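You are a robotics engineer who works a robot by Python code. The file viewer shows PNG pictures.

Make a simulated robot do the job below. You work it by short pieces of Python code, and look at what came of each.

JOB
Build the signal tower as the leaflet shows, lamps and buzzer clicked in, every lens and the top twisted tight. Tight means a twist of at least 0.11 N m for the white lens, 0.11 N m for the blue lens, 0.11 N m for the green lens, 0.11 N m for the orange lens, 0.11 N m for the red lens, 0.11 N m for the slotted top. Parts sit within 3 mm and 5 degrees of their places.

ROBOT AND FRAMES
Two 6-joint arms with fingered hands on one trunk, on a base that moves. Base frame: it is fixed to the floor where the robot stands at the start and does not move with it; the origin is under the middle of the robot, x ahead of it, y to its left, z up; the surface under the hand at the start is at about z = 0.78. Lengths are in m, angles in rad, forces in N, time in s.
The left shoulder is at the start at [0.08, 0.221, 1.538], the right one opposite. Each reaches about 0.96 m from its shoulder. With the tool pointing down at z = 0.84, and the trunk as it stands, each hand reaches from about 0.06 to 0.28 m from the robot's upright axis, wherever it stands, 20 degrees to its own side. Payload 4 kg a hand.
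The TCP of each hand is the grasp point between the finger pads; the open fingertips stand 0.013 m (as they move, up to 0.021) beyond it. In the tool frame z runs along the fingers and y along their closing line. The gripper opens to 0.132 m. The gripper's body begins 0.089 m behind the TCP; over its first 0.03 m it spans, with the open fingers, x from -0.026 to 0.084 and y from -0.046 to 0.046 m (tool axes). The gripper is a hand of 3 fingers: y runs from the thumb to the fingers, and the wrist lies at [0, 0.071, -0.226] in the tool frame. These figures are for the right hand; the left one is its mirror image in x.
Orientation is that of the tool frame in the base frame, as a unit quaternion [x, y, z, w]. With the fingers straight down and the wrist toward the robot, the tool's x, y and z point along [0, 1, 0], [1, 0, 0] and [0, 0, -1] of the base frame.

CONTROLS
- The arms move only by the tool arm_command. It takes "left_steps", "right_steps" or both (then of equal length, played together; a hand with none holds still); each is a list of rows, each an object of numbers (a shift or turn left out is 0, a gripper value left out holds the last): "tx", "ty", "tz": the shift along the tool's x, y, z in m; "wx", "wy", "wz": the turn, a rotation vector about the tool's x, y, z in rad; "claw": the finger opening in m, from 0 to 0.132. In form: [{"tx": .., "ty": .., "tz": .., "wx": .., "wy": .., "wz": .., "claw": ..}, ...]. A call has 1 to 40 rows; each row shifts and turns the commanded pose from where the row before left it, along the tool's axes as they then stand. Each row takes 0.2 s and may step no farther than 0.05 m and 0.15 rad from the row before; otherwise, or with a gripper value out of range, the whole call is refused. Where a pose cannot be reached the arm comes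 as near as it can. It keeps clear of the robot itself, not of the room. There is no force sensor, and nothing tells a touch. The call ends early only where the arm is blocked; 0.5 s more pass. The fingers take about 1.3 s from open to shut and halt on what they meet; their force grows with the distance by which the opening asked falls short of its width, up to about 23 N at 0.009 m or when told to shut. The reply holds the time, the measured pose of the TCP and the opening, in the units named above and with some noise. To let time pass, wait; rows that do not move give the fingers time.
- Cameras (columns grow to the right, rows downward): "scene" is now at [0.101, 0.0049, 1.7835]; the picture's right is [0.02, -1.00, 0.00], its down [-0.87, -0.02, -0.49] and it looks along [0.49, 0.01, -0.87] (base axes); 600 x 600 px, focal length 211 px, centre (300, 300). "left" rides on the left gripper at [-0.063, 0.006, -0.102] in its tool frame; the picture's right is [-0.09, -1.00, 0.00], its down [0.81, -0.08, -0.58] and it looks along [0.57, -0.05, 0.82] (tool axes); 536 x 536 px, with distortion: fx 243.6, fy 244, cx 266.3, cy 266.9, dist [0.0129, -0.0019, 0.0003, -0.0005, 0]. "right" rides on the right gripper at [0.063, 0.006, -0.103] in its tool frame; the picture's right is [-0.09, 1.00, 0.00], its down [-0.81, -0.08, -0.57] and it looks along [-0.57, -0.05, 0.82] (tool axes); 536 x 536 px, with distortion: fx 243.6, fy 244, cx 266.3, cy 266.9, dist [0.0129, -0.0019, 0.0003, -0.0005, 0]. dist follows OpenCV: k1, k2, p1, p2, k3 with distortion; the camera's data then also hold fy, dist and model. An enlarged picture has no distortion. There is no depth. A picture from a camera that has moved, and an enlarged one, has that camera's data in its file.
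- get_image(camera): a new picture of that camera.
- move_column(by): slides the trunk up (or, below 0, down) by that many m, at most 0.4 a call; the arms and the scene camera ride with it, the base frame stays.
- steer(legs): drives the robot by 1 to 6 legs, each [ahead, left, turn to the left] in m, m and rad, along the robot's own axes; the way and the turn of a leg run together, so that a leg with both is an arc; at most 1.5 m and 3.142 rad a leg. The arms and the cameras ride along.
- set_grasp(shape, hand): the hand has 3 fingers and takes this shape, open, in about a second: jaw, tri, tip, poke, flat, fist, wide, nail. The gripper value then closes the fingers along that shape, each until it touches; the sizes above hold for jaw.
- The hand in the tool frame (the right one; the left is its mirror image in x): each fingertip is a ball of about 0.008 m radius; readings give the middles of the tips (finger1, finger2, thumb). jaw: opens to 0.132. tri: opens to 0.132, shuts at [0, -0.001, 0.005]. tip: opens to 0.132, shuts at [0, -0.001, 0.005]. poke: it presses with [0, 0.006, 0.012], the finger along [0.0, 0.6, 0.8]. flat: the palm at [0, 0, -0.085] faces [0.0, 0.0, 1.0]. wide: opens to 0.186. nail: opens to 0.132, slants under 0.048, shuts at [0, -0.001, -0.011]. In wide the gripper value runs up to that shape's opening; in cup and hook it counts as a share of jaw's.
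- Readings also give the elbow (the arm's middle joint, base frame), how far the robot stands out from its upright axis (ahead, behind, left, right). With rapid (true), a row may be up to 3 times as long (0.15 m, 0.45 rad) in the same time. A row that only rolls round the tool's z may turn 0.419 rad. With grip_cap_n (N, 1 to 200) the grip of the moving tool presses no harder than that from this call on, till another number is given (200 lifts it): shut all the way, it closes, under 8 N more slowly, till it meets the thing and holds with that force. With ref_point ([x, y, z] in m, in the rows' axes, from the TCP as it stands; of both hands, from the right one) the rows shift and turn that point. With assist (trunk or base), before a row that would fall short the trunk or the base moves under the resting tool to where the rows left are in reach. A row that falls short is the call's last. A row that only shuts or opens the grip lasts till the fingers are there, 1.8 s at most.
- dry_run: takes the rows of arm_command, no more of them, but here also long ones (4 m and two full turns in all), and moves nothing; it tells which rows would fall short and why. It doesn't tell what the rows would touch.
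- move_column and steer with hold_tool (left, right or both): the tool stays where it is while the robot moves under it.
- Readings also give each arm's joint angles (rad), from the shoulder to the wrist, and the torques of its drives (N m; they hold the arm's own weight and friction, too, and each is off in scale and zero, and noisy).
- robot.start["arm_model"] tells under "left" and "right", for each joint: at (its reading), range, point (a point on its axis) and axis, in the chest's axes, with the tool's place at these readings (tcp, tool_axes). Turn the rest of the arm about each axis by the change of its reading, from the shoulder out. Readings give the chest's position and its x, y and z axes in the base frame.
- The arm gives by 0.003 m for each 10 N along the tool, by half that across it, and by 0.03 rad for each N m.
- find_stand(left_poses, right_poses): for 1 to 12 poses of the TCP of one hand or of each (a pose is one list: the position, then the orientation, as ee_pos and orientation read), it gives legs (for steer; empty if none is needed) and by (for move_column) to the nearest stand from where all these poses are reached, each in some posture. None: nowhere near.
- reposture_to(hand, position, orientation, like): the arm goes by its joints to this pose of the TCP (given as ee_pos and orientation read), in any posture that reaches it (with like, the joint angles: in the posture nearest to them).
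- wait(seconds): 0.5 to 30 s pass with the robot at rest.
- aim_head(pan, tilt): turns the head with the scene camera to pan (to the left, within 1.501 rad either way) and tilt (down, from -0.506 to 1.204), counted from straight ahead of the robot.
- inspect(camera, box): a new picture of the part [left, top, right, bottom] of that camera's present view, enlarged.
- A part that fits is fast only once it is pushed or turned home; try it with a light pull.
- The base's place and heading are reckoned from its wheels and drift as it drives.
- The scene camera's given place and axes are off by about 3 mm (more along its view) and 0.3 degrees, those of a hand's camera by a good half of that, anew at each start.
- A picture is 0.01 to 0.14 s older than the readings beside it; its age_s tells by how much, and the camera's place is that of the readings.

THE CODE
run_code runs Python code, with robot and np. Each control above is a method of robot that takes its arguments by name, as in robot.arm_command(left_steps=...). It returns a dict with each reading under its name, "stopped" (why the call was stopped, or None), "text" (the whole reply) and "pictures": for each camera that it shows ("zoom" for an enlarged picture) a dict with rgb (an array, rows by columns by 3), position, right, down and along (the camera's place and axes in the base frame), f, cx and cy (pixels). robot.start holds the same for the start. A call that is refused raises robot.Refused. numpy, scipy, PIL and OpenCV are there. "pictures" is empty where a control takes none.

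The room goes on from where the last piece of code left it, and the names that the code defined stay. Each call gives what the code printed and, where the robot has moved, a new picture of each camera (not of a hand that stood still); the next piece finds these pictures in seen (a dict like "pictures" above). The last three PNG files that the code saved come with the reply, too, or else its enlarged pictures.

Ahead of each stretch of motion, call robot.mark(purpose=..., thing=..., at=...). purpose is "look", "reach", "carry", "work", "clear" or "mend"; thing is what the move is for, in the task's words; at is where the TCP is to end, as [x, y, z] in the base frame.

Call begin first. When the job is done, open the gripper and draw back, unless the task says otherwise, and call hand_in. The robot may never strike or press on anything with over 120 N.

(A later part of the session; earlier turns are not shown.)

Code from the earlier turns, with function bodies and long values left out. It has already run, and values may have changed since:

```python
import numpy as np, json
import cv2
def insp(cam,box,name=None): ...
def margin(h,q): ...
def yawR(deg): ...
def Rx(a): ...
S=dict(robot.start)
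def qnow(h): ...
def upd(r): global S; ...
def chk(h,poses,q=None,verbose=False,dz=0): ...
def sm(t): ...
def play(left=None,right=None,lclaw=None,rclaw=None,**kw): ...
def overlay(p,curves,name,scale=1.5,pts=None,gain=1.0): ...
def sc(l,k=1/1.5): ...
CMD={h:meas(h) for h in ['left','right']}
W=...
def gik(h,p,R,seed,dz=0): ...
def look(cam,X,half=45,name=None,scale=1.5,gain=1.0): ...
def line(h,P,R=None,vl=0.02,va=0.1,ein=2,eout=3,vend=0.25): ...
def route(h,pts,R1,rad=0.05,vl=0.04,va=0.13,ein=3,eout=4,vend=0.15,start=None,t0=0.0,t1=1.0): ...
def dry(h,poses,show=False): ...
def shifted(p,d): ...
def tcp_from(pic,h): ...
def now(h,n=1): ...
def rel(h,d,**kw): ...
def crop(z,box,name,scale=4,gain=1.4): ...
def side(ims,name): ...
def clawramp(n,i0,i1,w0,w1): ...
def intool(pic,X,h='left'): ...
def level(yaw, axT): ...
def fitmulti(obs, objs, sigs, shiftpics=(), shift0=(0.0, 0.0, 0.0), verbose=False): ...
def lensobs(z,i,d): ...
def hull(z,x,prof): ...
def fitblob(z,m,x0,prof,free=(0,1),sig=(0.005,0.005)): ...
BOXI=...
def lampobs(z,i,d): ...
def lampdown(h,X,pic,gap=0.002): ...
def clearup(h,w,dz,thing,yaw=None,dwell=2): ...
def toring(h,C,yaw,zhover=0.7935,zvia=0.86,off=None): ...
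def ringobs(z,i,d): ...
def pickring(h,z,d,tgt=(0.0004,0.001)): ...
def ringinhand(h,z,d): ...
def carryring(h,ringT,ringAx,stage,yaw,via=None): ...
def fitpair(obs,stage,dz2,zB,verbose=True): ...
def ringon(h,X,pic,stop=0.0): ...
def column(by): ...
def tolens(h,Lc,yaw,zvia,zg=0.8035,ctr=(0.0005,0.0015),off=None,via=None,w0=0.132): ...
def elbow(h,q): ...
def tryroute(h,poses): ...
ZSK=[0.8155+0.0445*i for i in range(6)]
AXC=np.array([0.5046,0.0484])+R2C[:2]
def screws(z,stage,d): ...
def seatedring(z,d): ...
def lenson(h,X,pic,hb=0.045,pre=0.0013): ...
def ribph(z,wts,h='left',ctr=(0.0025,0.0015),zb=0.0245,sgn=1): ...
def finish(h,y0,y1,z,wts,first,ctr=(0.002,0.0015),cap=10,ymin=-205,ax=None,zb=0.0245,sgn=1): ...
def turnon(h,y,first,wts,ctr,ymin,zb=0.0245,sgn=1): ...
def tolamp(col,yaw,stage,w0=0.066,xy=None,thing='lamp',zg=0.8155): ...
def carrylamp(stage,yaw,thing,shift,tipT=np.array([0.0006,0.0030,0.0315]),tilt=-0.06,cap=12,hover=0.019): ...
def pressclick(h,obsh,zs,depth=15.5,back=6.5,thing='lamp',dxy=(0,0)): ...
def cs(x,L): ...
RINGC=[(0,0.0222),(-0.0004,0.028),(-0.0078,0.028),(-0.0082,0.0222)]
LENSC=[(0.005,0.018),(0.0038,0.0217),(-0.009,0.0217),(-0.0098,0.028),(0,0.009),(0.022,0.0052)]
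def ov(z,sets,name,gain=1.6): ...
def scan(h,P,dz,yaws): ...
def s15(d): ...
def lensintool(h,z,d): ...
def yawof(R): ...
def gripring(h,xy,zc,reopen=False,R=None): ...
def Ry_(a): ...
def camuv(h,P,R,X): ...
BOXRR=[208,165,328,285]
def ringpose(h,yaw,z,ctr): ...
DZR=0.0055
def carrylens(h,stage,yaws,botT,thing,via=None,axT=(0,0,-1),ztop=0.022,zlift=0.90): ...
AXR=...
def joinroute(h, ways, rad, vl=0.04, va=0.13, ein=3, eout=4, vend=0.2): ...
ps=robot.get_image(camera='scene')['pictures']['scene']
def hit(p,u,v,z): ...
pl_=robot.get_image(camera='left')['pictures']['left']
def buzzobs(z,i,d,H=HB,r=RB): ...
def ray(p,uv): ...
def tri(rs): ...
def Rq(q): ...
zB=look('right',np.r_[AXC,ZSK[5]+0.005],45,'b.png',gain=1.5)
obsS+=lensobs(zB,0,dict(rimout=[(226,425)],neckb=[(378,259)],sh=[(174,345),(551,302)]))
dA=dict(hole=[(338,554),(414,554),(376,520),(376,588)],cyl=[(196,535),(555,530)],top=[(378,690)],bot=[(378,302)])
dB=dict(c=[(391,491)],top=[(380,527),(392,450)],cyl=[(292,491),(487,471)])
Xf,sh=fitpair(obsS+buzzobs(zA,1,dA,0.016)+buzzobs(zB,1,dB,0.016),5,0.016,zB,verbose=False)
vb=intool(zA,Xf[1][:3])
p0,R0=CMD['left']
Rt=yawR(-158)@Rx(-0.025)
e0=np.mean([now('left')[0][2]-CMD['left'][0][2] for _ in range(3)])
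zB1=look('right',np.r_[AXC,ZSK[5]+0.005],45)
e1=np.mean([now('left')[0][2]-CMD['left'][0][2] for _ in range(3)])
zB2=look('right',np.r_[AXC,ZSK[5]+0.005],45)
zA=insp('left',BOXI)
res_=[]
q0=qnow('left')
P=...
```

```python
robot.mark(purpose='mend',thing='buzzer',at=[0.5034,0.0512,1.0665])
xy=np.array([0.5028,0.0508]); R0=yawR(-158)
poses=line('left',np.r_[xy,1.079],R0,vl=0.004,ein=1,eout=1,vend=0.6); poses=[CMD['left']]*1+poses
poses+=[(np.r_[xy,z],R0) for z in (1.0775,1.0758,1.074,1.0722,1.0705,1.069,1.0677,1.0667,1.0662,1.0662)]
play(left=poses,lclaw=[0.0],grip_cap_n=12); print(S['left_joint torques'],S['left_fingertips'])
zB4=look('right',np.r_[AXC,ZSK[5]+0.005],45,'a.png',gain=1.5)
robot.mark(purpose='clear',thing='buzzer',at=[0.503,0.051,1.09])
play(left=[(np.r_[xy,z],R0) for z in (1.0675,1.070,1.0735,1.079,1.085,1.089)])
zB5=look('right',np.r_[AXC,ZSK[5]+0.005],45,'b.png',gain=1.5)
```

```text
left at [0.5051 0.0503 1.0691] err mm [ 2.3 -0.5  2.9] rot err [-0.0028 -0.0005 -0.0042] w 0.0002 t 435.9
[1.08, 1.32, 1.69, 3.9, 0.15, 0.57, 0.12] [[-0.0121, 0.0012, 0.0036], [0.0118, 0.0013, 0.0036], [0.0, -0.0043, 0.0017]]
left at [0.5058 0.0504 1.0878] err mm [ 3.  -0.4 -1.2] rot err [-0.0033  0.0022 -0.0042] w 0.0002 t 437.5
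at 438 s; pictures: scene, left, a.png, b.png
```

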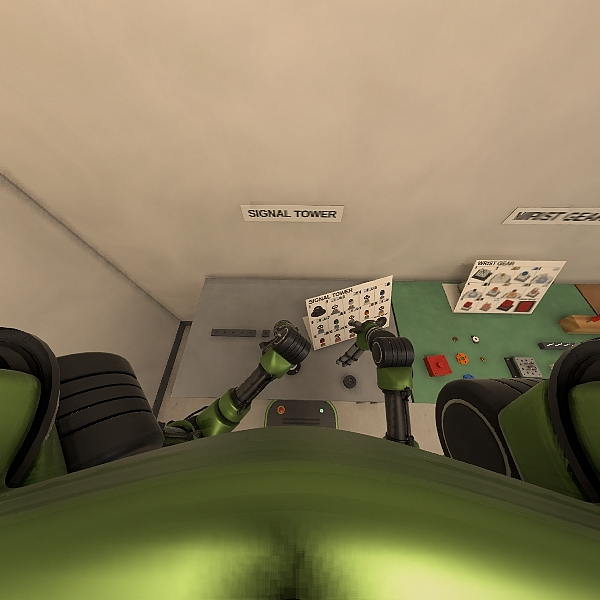

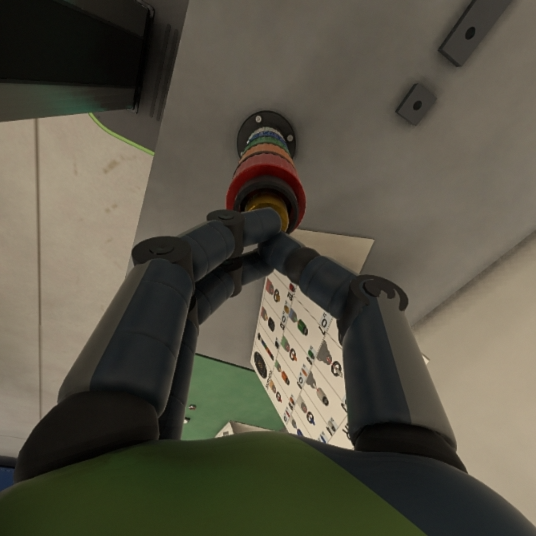

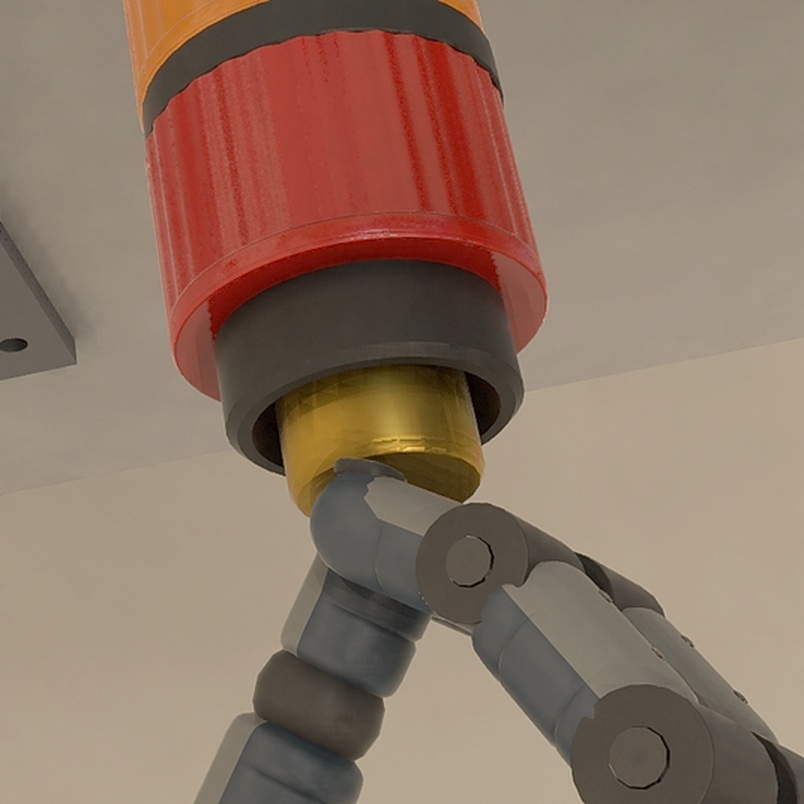

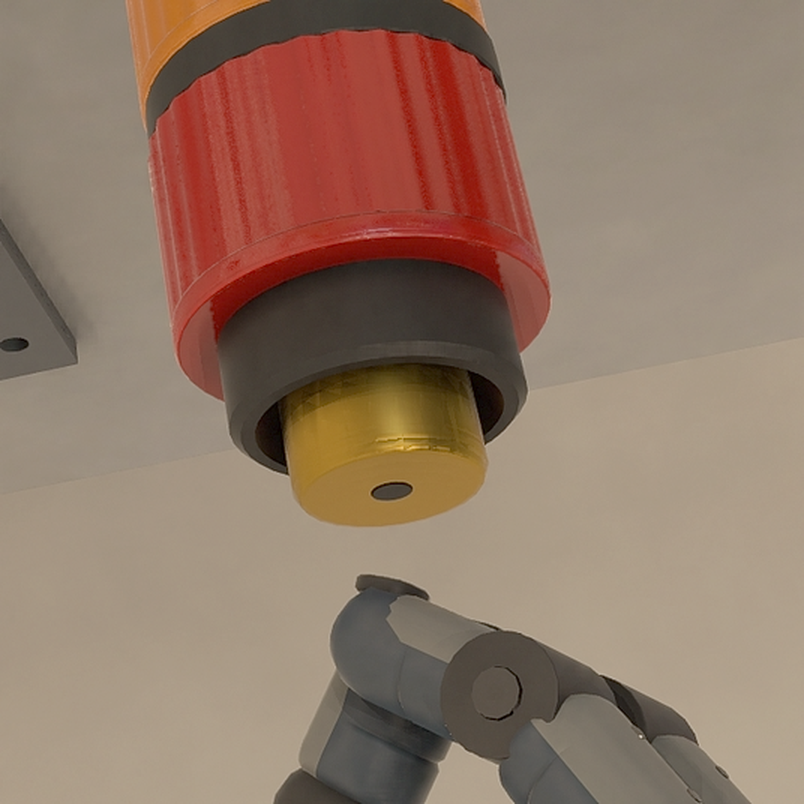

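```python
print('ring F',hit(ps,383.5,383.5,0.78),'orange check',hit(ps,325.5,381,0.81),W['orange'],[k for k in W])
CF=W['rF'] if 'rF' in W else None; print(CF)
PLpark=np.array([0.505,0.255,1.13]); RLpark=yawR(-145)@Ry_(0.2)@Rx(-0.45)
pl=joinroute('left',[(np.r_[0.505,0.12,1.12],yawR(-152)@Ry_(0.05)@Rx(-0.1)),(PLpark,RLpark)],0.05); print(tryroute('left',pl))
for yaw in (70,80,90,100,115):
    Rg=yawR(yaw)@Rx(-0.025); Pa=np.array([0.429,-0.377,0.798])
    pr=route('right',[np.r_[Pa[:2],0.93],Pa],Rg,rad=0.06,eout=5,vend=0.12); print(yaw,tryroute('right',pr))
```

```text
ring F [ 0.4325 -0.3879  0.78  ] orange check [ 0.4339 -0.1135  0.81  ] [ 0.4346 -0.1184  0.825 ] ['base', 'white', 'red', 'rC', 'rD', 'rE', 'rA', 'rB', 'blue', 'green', 'orange']
None
(9, 0.13, np.float64(0.202), 'every row is in reach')
70 (19, 0.09, np.float64(0.169), 'right hand would fall short: row 11, 12, 13 (row 11: the arm would mee')
80 (18, 0.09, np.float64(0.163), 'right hand would fall short: row 9, 10, 11, 12 (row 9: the arm would m')
90 (17, 0.09, np.float64(0.157), 'right hand would fall short: row 8, 9, 10, 11 (row 8: the arm would me')
100 (16, 0.09, np.float64(0.148), 'right hand would fall short: row 6, 7, 8, 9, 10 (row 6: the arm would ')
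115 (15, 0.09, np.float64(0.134), 'right hand would fall short: row 5, 6, 7, 8, 9 (row 5: the arm would m')
at 438 s; pictures: scene
```

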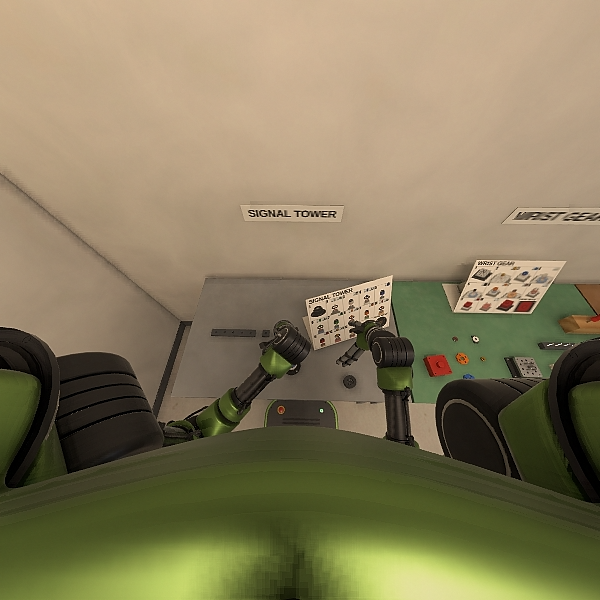

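```python
def hitd(p,u,v,z):
    if 'dist' in p:
        K=np.array([[p['f'],0,p['cx']],[0,p.get('fy',p['f']),p['cy']],[0,0,1.]]); x,y=cv2.undistortPoints(np.array([[[u,v]]],float),K,np.array(p['dist'],float))[0,0]
    else: x,y=(u-p['cx'])/p['f'],(v-p['cy'])/p['f']
    d=np.array(p['along'])+np.array(p['right'])*x+np.array(p['down'])*y; o=np.array(p['position']); return o+d*(z-o[2])/d[2]
print('left cam',hitd(pl_,162.3,328.3,0.7795))
from PIL import Image
Image.fromarray(np.asarray(pl_['rgb'])[298:358,132:192]).resize((720,720),Image.BICUBIC).save('a.png')
for yaw in (50,60,70,80):
  for via in (None,[0.50,-0.30,0.99],[0.49,-0.36,0.93]):
    Rg=yawR(yaw)@Rx(-0.025); Pa=np.array([0.43,-0.382,0.798])
    pr=route('right',([np.array(via)] if via else [])+[np.r_[Pa[:2],0.86 if via else 0.93],Pa],Rg,rad=0.05,eout=5,vend=0.12); print(yaw,via,tryroute('right',pr))
```

```text
left cam [ 0.4237 -0.3838  0.7795]
50 None (22, 0.08, np.float64(0.175), 'right hand would fall short: row 14, 15, 16 (row 14: the arm would mee')
50 [0.5, -0.3, 0.99] (20, 0.09, np.float64(0.184), 'every row is in reach')
50 [0.49, -0.36, 0.93] (20, 0.09, np.float64(0.186), 'every row is in reach')
60 None (20, 0.09, np.float64(0.172), 'right hand would fall short: row 12, 13, 14 (row 12: the arm would mee')
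60 [0.5, -0.3, 0.99] (19, 0.09, np.float64(0.181), 'every row is in reach')
60 [0.49, -0.36, 0.93] (19, 0.09, np.float64(0.182), 'every row is in reach')
70 None (19, 0.09, np.float64(0.167), 'right hand would fall short: row 10, 11, 12, 13 (row 10: the arm would')
70 [0.5, -0.3, 0.99] (18, 0.09, np.float64(0.176), 'right hand would fall short: row 12, 13 (row 12: the arm would meet th')
70 [0.49, -0.36, 0.93] (18, 0.09, np.float64(0.178), 'every row is in reach')
80 None (18, 0.09, np.float64(0.162), 'right hand would fall short: row 9, 10, 11, 12 (row 9: the arm would m')
80 [0.5, -0.3, 0.99] (17, 0.09, np.float64(0.171), 'right hand would fall short: row 10, 11, 12 (row 10: the arm would mee')
80 [0.49, -0.36, 0.93] (17, 0.09, np.float64(0.173), 'right hand would fall short: row 9, 10, 11, 12, 13 (row 9: the arm wou')
at 438 s; pictures: scene, a.png
```

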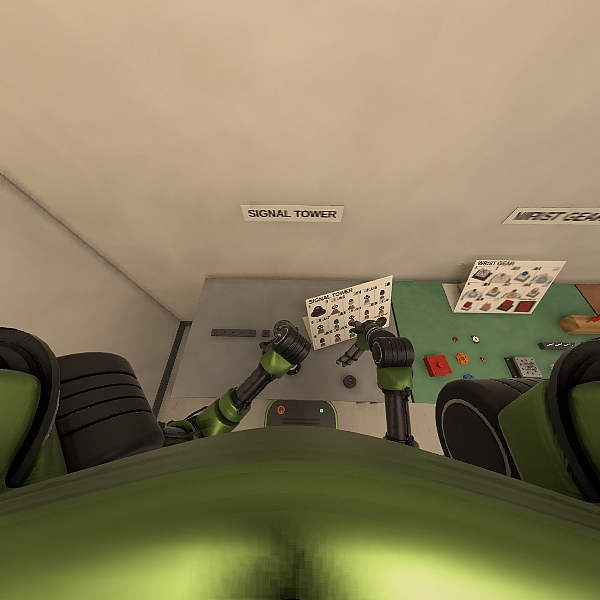

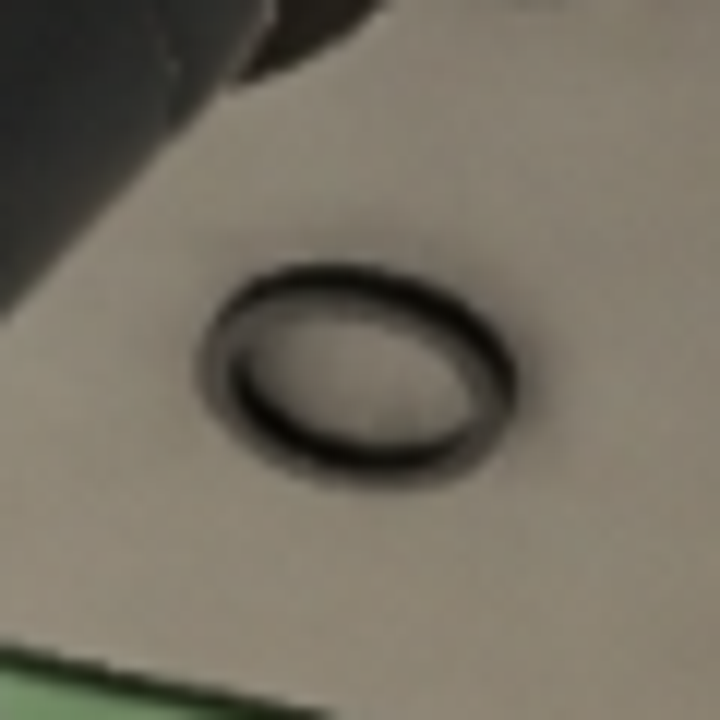

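```python
Rg=yawR(62)@Rx(-0.025); Pa=np.array([0.4295,-0.385,0.7985])
robot.mark(purpose='reach',thing='ring',at=[0.4295,-0.385,0.78])
upd(robot.set_grasp(shape='nail',hand='right'))
pr=route('right',[np.array([0.495,-0.34,0.95]),np.r_[Pa[:2],0.86],Pa],Rg,rad=[0.07,0.04],eout=5,vend=0.12); chk('right',pr)
if dry('right',pr):
    play(left=pl,right=pr,lclaw=[None,None,0.03,0.06,0.09,0.12,0.132],rclaw=clawramp(len(pr),0,4,0.132,0.052),grip_cap_n=200); print(S['right_fingertips'])
    zA=insp('right',BOXRR); overlay(zA,[],'a.png',gain=1.6)
```

```text
chk right: n=19 margin 0.091 err 0.0001 maxdq 0.10 elbow z 1.213 qend [ 0.47 -0.27  1.37 -0.73 -1.22 -1.26]
left at [0.5076 0.2535 1.1254] err mm [ 2.6 -1.5 -4.6] rot err [-0.001  -0.0008 -0.0032] w 0.1318 t 442.9
right at [ 0.4283 -0.387   0.7967] err mm [-1.2 -2.  -1.8] rot err [0.0061 0.0006 0.0017] w 0.0521 t 442.9
[[0.0117, 0.0338, -0.0085], [-0.0116, 0.0336, -0.0079], [0.0002, -0.0348, -0.0089]]
at 443 s; pictures: scene, right, left, a.png
```

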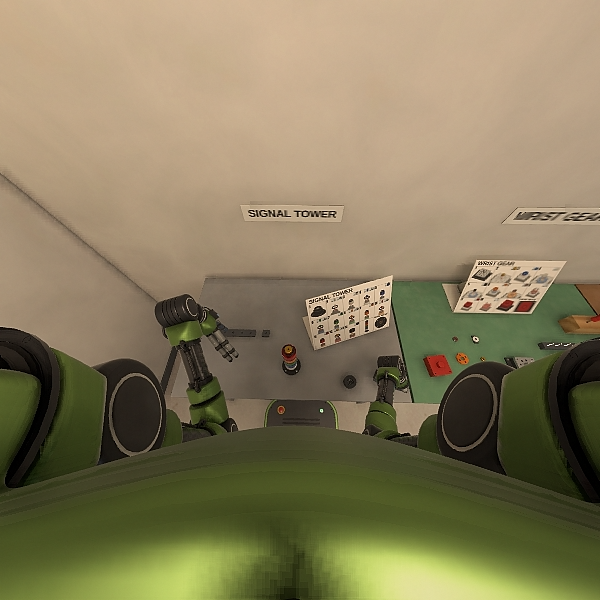

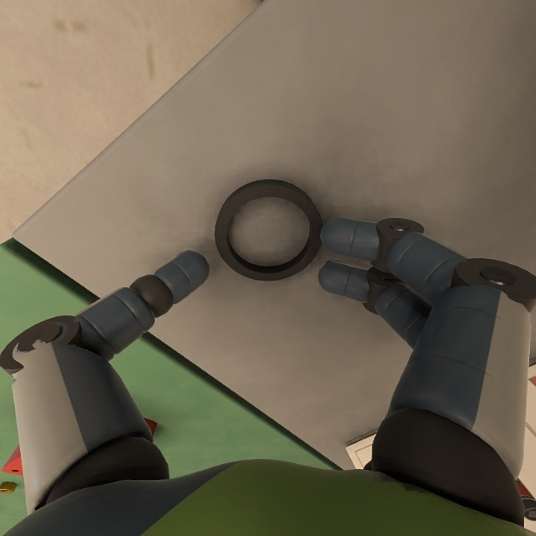

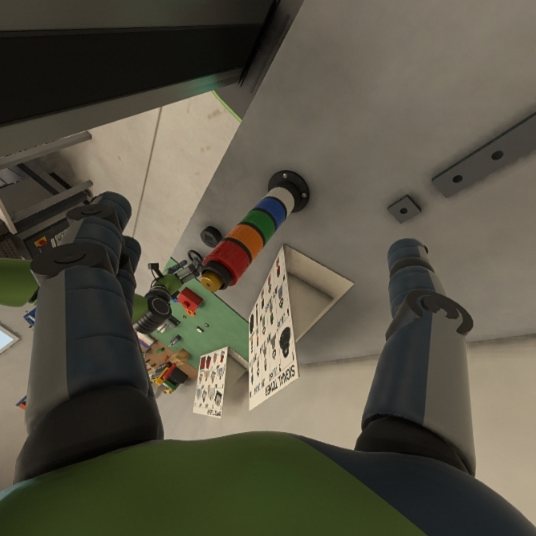

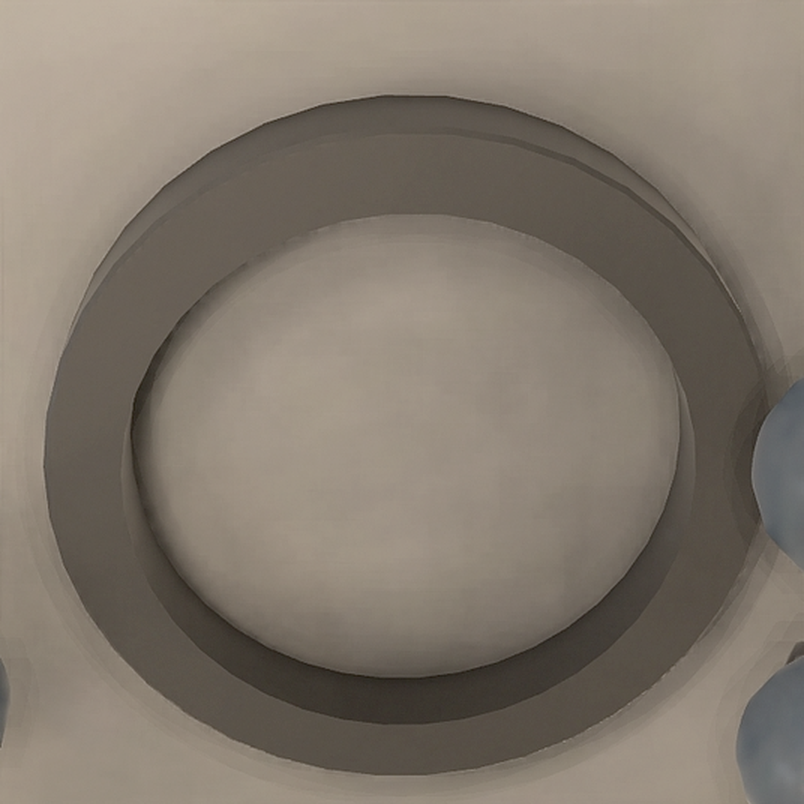

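```python
zA_n=zA; BOXRR=[186,150,346,310]
zA=insp('right',BOXRR); overlay(zA,[],'a.png',gain=1.6)
im=Image.open('a.png').transpose(Image.FLIP_LEFT_RIGHT); im.save('b.png')
pc,Rc=tcp_from(zA_n,'right')
X,_=fitmulti(ringobs(zA_n,0,dict(it=[(122,470),(695,470),(408,213),(408,724)],ot=[(44,465),(408,775),(408,132)],ob=[(408,95)],ib=[(408,678)])),[[pc[0],pc[1],0.786,0,0]],[[.01,.01,.006,.003,.003]],verbose=True)
vR=intool(zA_n,X[0][:3],'right'); print(X[0],vR)
```

```text
(0, 0, 0.0222) [-0.7 -0.2  0.6 -1. ]
(0, -0.0004, 0.028) [ 0.6 -0.6 -2.6]
(0, -0.0078, 0.028) [1.7]
(0, -0.0082, 0.0222) [4.8]
rms 1.98 shift [0. 0. 0.]
[ 0.4274 -0.3833  0.7867 -0.      0.0002] [0.002  0.0019 0.009 ]
at 443 s; pictures: a.png, b.png
```

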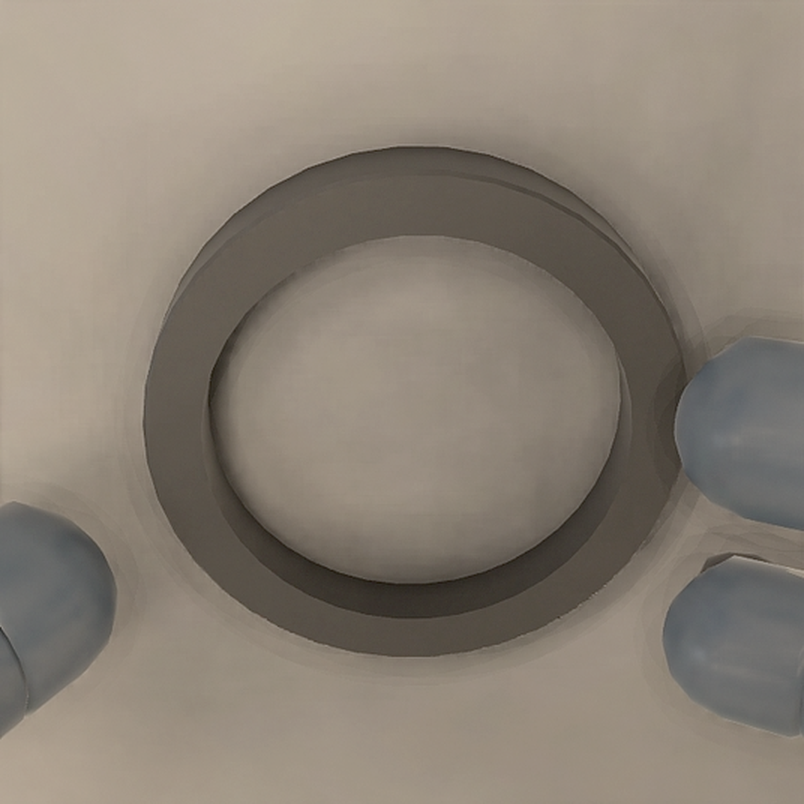

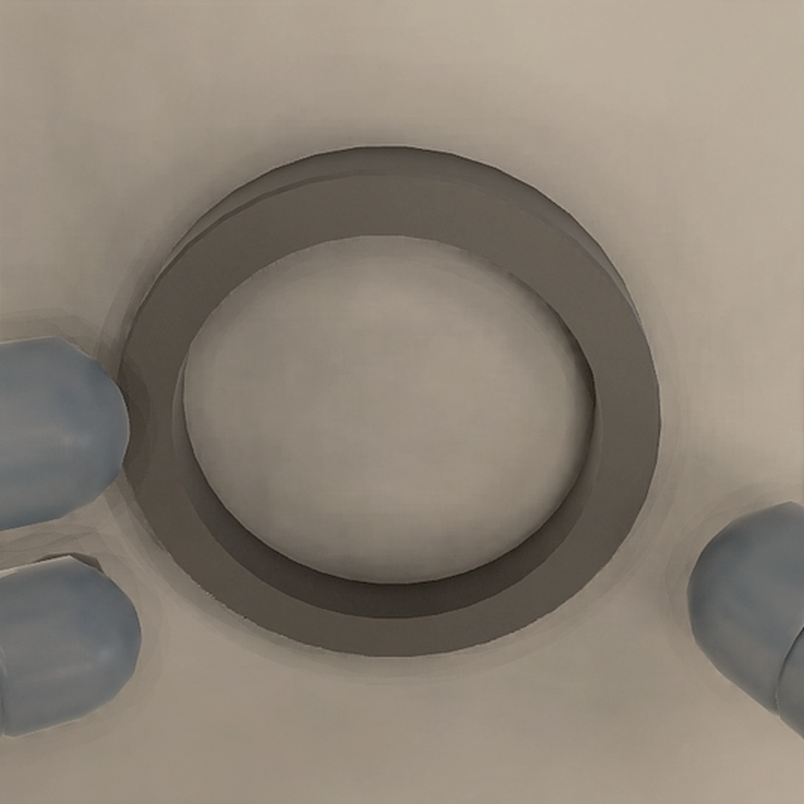

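```python
DR=np.array([-0.0012,-0.0015,-0.0038])
p0,R0=CMD['right']; d_=R0@(vR-(np.array([-0.0004,0.001,-0.003])+DR)); xy=p0[:2]+d_[:2]; zc=p0[2]+d_[2]; print(d_*1000,zc)
if 0.780<zc<0.786: zA=gripring('right',xy,zc)
```

```text
[ -1.8404   4.1983 -15.6921] 0.7828079050685212
right at [ 0.4284 -0.381   0.7937] err mm [ 0.7 -0.2 -3.1] rot err [ 0.0056 -0.0013 -0.0003] w 0.0431 t 448.7
[[0.012, 0.0298, -0.0113], [-0.0126, 0.029, -0.011], [0.0003, -0.0303, -0.0128]] [-0.31, 2.15, 0.18, 5.43, -0.36, -0.2, -0.26]
at 449 s; pictures: scene, right, a.png
```

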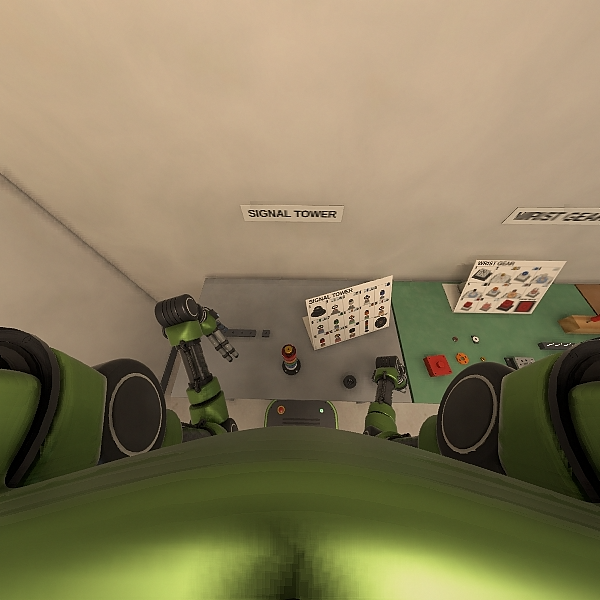

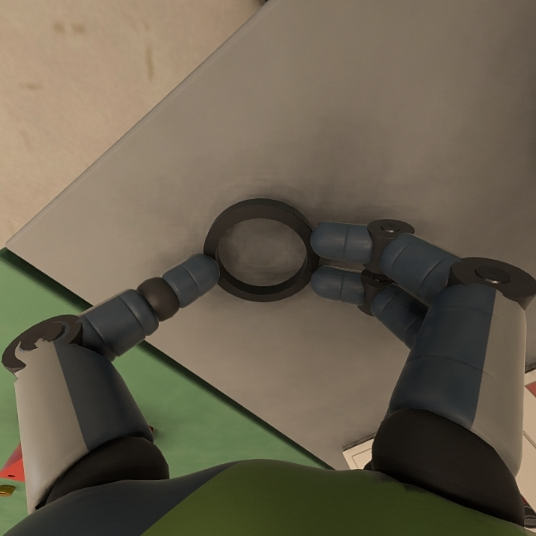

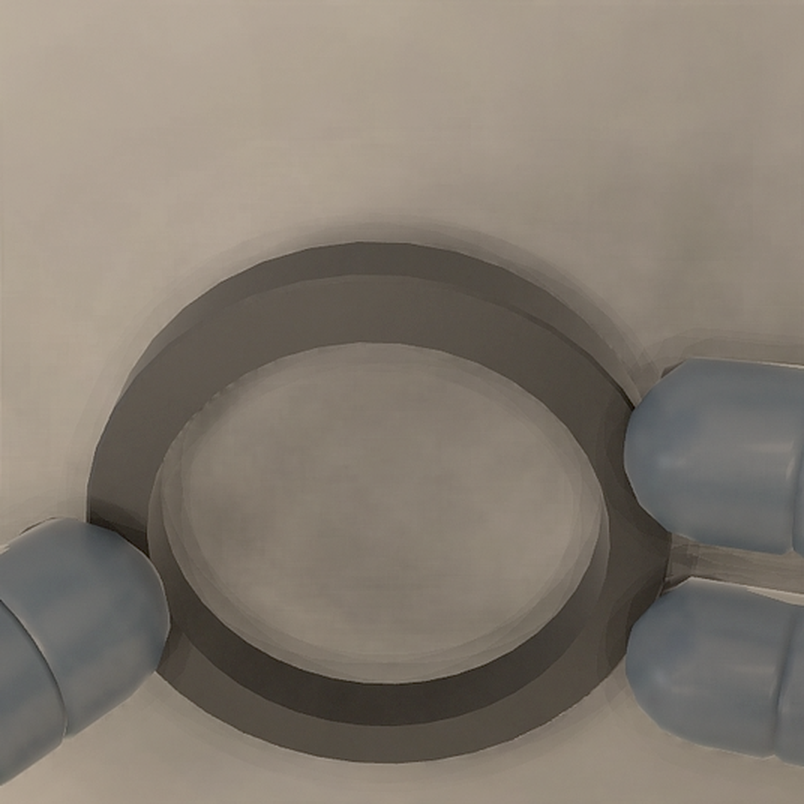

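```python
ringT,ringAx=ringinhand('right',zA,dict(it=[(147,530),(610,540),(375,342),(385,726)],ot=[(87,505),(671,550),(385,763),(370,274)],ob=[(375,241)],ib=[(385,684),(162,495),(602,500)]))
print(ringT,ringAx)
zs=ZSK[5]+DZR; p0,R0=CMD['right']
for yawT,ym in ((172,100),(172,85),(180,100)):
    Rr=level(yawT,ringAx); Pa=np.r_[AXR,zs+0.0175]-Rr@ringT
    pr=joinroute('right',[(np.r_[p0[:2],0.85],R0),(np.array([0.50,-0.29,0.96]),level(ym,0.5*(ringAx+[0,0,-1]))),(np.array([0.51,-0.06,zs+0.055]),level(yawT-15,ringAx)),(np.r_[Pa[:2],zs+0.055],Rr),(Pa,Rr)],[0.04,0.1,0.05,0.018],vl=0.034,eout=5,vend=0.1)
    print(yawT,ym,tryroute('right',pr))
```

```text
rms 1.32 shift [0. 0. 0.]
[-0.0019  0.0024  0.0049 -0.0059  0.0389]
[-0.0019 -0.0024 -0.0049] [-0.0059 -0.0389 -0.9992]
172 100 (23, 0.32, np.float64(0.187), 'every row is in reach')
172 85 (24, 0.31, np.float64(0.188), 'every row is in reach')
180 100 (24, 0.3, np.float64(0.187), 'every row is in reach')
at 449 s; pictures: scene
```

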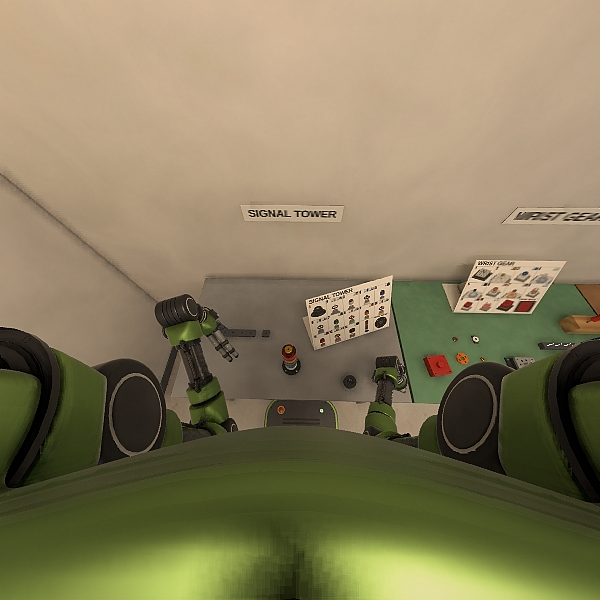

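```python
yawT,ym=172,100
Rr=level(yawT,ringAx); Pa=np.r_[AXR,zs+0.0175]-Rr@ringT
pr=joinroute('right',[(np.r_[p0[:2],0.85],R0),(np.array([0.50,-0.29,0.96]),level(ym,0.5*(ringAx+[0,0,-1]))),(np.array([0.51,-0.06,zs+0.055]),level(yawT-15,ringAx)),(np.r_[Pa[:2],zs+0.055],Rr),(Pa,Rr)],[0.04,0.1,0.05,0.018],vl=0.034,eout=5,vend=0.1)
robot.mark(purpose='carry',thing='ring',at=[0.506,0.05,float(ZSK[5])])
play(right=pr); print(S['right_fingertips'])
zA=insp('right',BOXRR); overlay(zA,[],'a.png',gain=1.6); zB=look('left',np.r_[AXC,ZSK[5]+0.005],45,'b.png',gain=1.6)
```

```text
right at [0.5035 0.0497 1.0525] err mm [-0.5  1.2 -1.8] rot err [-0.0003 -0.0003 -0.0005] w 0.0428 t 453.8
[[0.012, 0.0298, -0.0113], [-0.0126, 0.029, -0.011], [0.0003, -0.0303, -0.0128]]
at 454 s; pictures: scene, right, a.png, b.png
```

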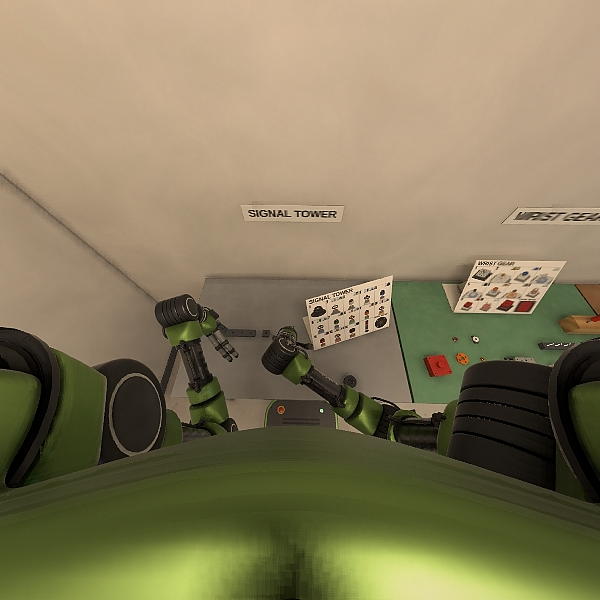

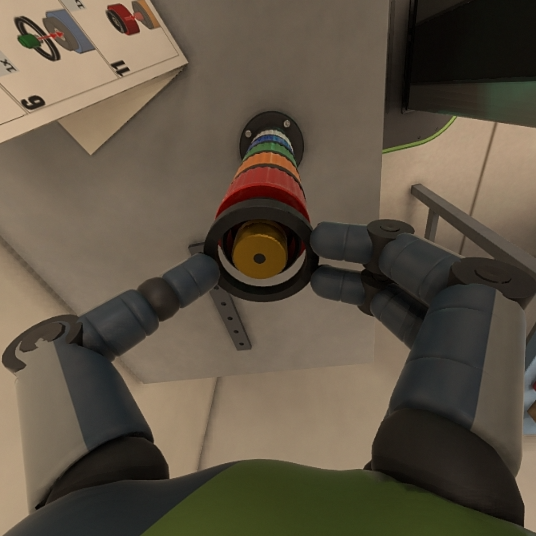

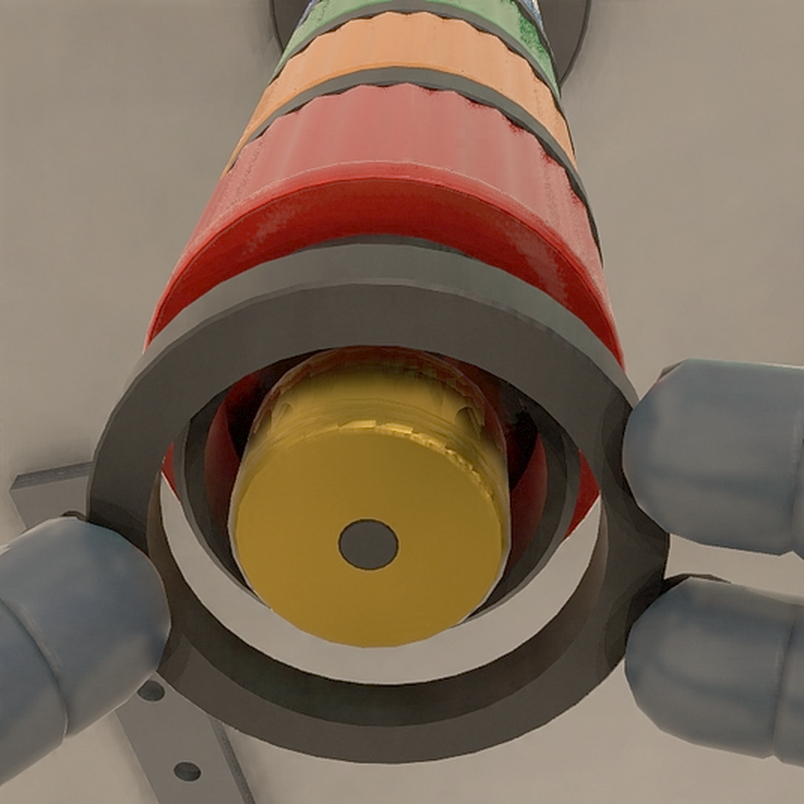

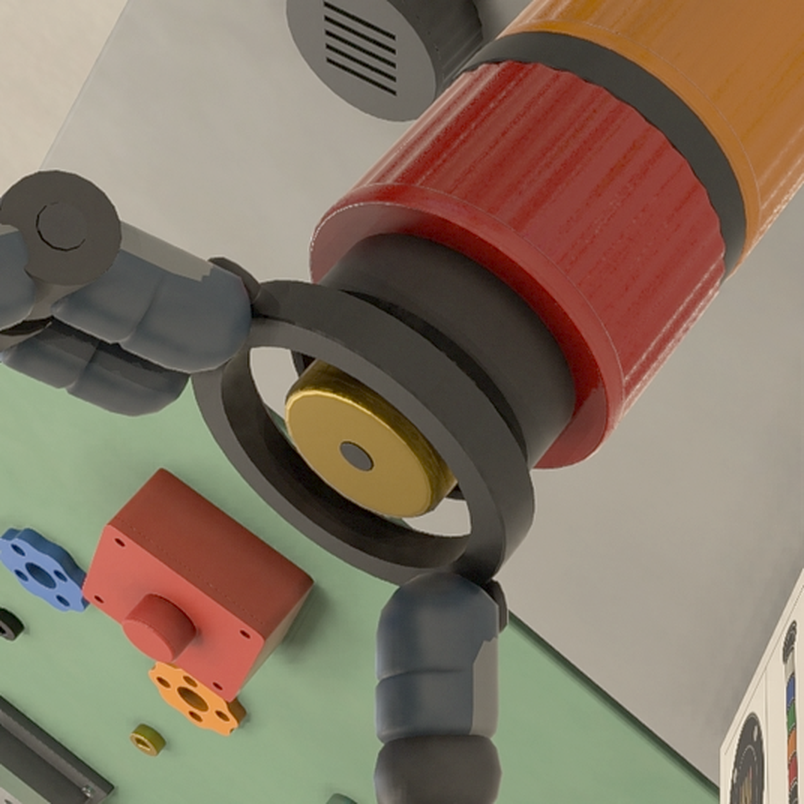

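```python
obs=lensobs(zA,0,dict(rimout=[(173,465),(581,470)],rimin=[(206,460),(548,470)],sh=[(385,176)],neckb=[(385,235)],bot=[(392,84)]))+[(zA,0,0.0167,0,sc([(368,544)])),(zA,0,0.0157,0.014,sc([(228,525),(510,525)]))]
obs+=ringobs(zA,1,dict(it=[(146,530),(609,540),(375,345),(385,727)],ot=[(86,505),(670,550),(385,764),(370,283)],ob=[(375,243)],ib=[(385,685),(161,495),(601,500)]))
obs+=lensobs(zB,0,dict(sh=[(310,262),(560,468)],neckb=[(395,232),(574,400),(500,278)],bot=[(520,61),(724,260)]))+[(zB,0,0.0167,0,sc([(356,456)]))]
obs+=ringobs(zB,1,dict(it=[(222,380),(470,520),(265,346),(420,567)],ot=[(192,378),(503,545),(270,318)],ob=[(290,280),(535,505)],ib=[(251,365),(440,535)]))
Xf,sh=fitpair(obs,5,0.017,zB)
LENSC5=LENSC[:4]+[(0.0157,0.014),(0.0167,0.003)]
ov(zA,[(cs(Xf[0],LENSC5),'yellow'),(cs(Xf[1],RINGC),'cyan')],'a.png'); ov(shifted(zB,sh),[(cs(Xf[0],LENSC5),'yellow'),(cs(Xf[1],RINGC),'cyan')],'b.png')
```

```text
(0, 0.0038, 0.0217) [ 0.1 -0.3]
(0, 0.005, 0.018) [-0.1  1. ]
(0, -0.0098, 0.028) [-2.3]
(0, -0.009, 0.0217) [0.4]
(0, -0.045, 0.028) [1.1]
(0, 0.0167, 0) [0.6 0.3]
(0, 0.0157, 0.014) [-0.  -0.9]
(1, 0, 0.0222) [-0.2 -0.2  0.4 -1.1]
(1, -0.0004, 0.028) [-0.3  0.3 -0.7 -2.7]
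(1, -0.0078, 0.028) [2.2]
(1, -0.0082, 0.0222) [4.2 0.4 0.5]
(0, -0.0098, 0.028) [-0.8 -0.2]
(0, -0.009, 0.0217) [ 0.6 -0.5  0.6]
(0, -0.045, 0.028) [ 0.7 -0.5]
(0, 0.0167, 0) [ 1.1 -1.1]
(1, 0, 0.0222) [-1.6  0.3  0.3 -1.7]
(1, -0.0004, 0.028) [-1.6 -1.5 -1.9]
(1, -0.0078, 0.028) [0.6 1.2]
(1, -0.0082, 0.0222) [2.3 2.4]
rms 1.3 shift [0.0032 0.0043 0.0031]
[[ 0.5061  0.052   1.0379  0.0015  0.0008]
 [ 0.5052  0.0521  1.0571 -0.0098  0.012 ]] offset mm [-0.8931  0.1411 19.2196]
at 454 s; pictures: a.png, b.png
```

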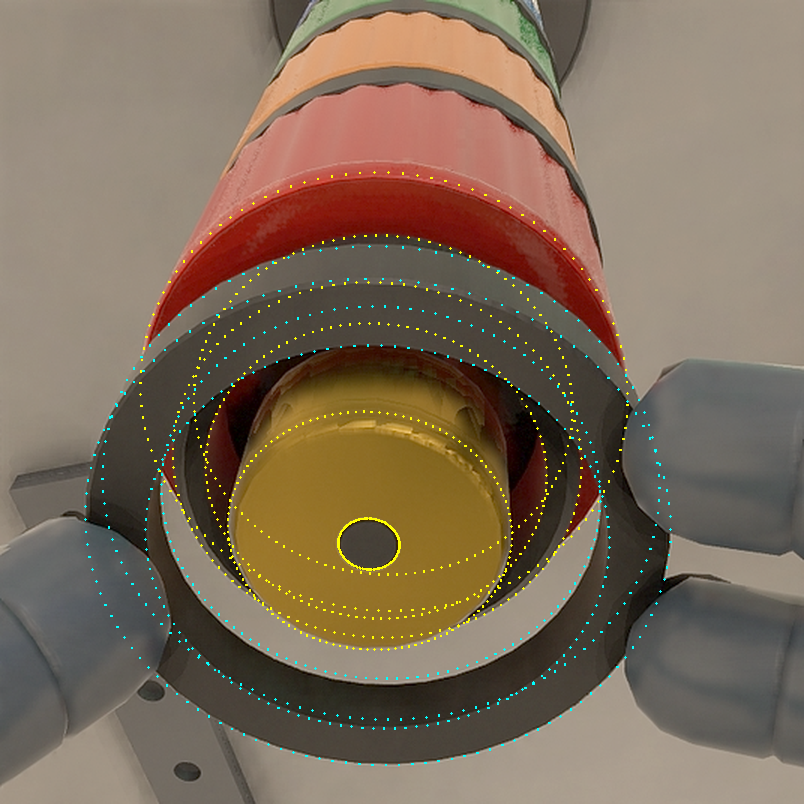

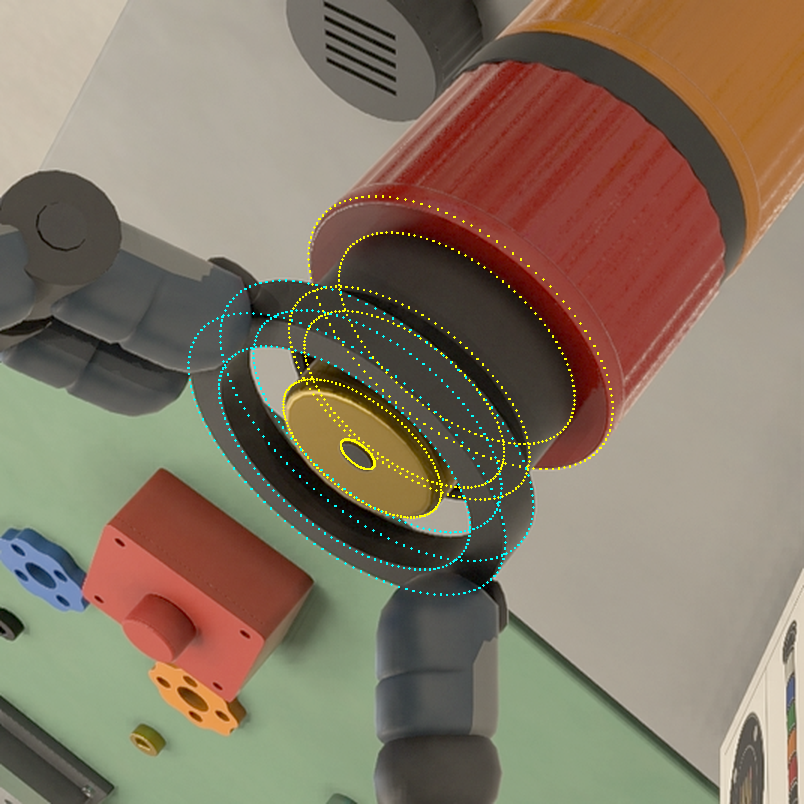

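```python
ringon('right',Xf,zA,stop=0.0003)
zA2=insp('right',BOXRR); overlay(zA2,[],'a.png',gain=1.6); zB2=look('left',np.r_[AXC,ZSK[5]+0.005],45,'b.png',gain=1.6)
```

```text
move [ 0.8438 -0.0808 -1.4964]
right at [0.5045 0.0492 1.0335] err mm [-0.3  0.8 -1.1] rot err [-0.0018 -0.001  -0.0003] w 0.0427 t 456.0
[[0.012, 0.0298, -0.0113], [-0.0123, 0.0293, -0.0107], [0.0001, -0.0289, -0.0133]] [-0.02, 5.89, 0.15, 6.31, -0.39, 0.45, -0.14]
at 456 s; pictures: scene, right, a.png, b.png
```

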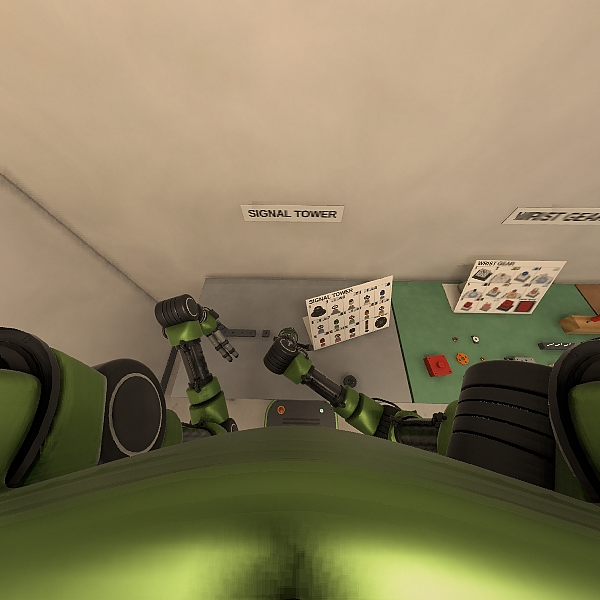

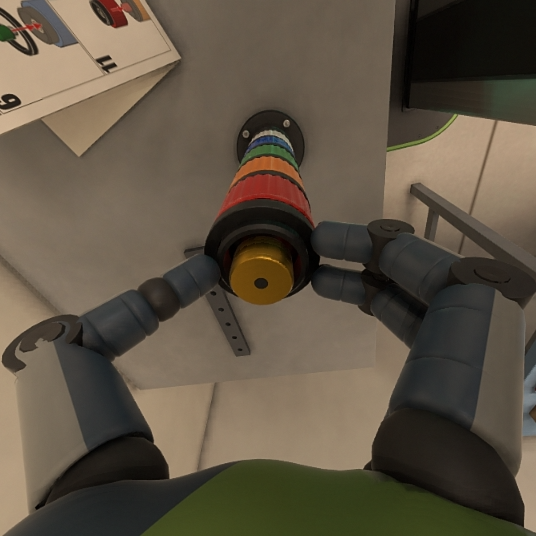

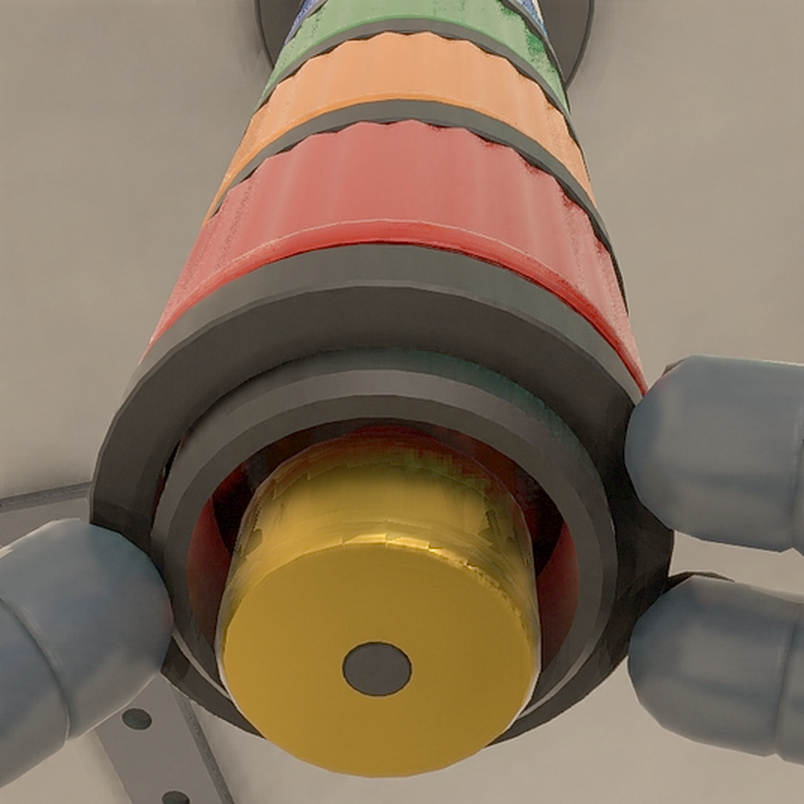

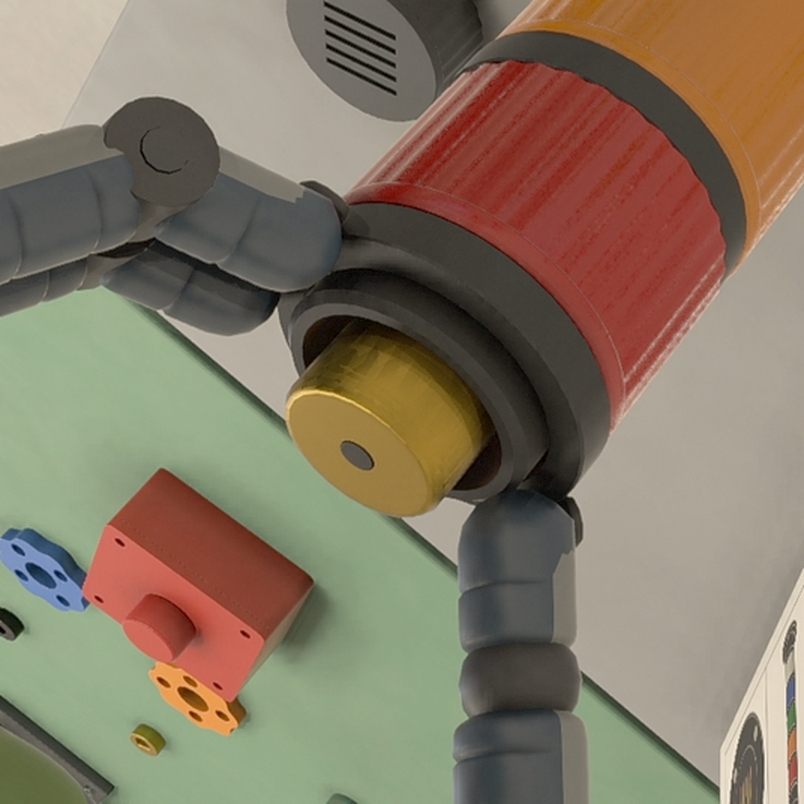

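```python
clearup('right',0.056,0.06,'ring',yaw=172,dwell=3)
zS=look('left',np.r_[AXC,ZSK[5]+0.005],45,'a.png',gain=1.6)
zl1=insp('scene',[352,290,402,340]); zt1=look('scene',np.array([0.4345,-0.223,0.80]),14)
overlay(zl1,[],'b.png',scale=1.6,gain=1.1); overlay(zt1,[],'c.png',scale=1.0,gain=1.8)
```

```text
right at [0.5045 0.0491 1.0919] err mm [-0.3  0.7 -2.7] rot err [0.0043 0.0011 0.0008] w 0.056 t 458.7
at 459 s; pictures: scene, right, a.png, b.png, c.png
```

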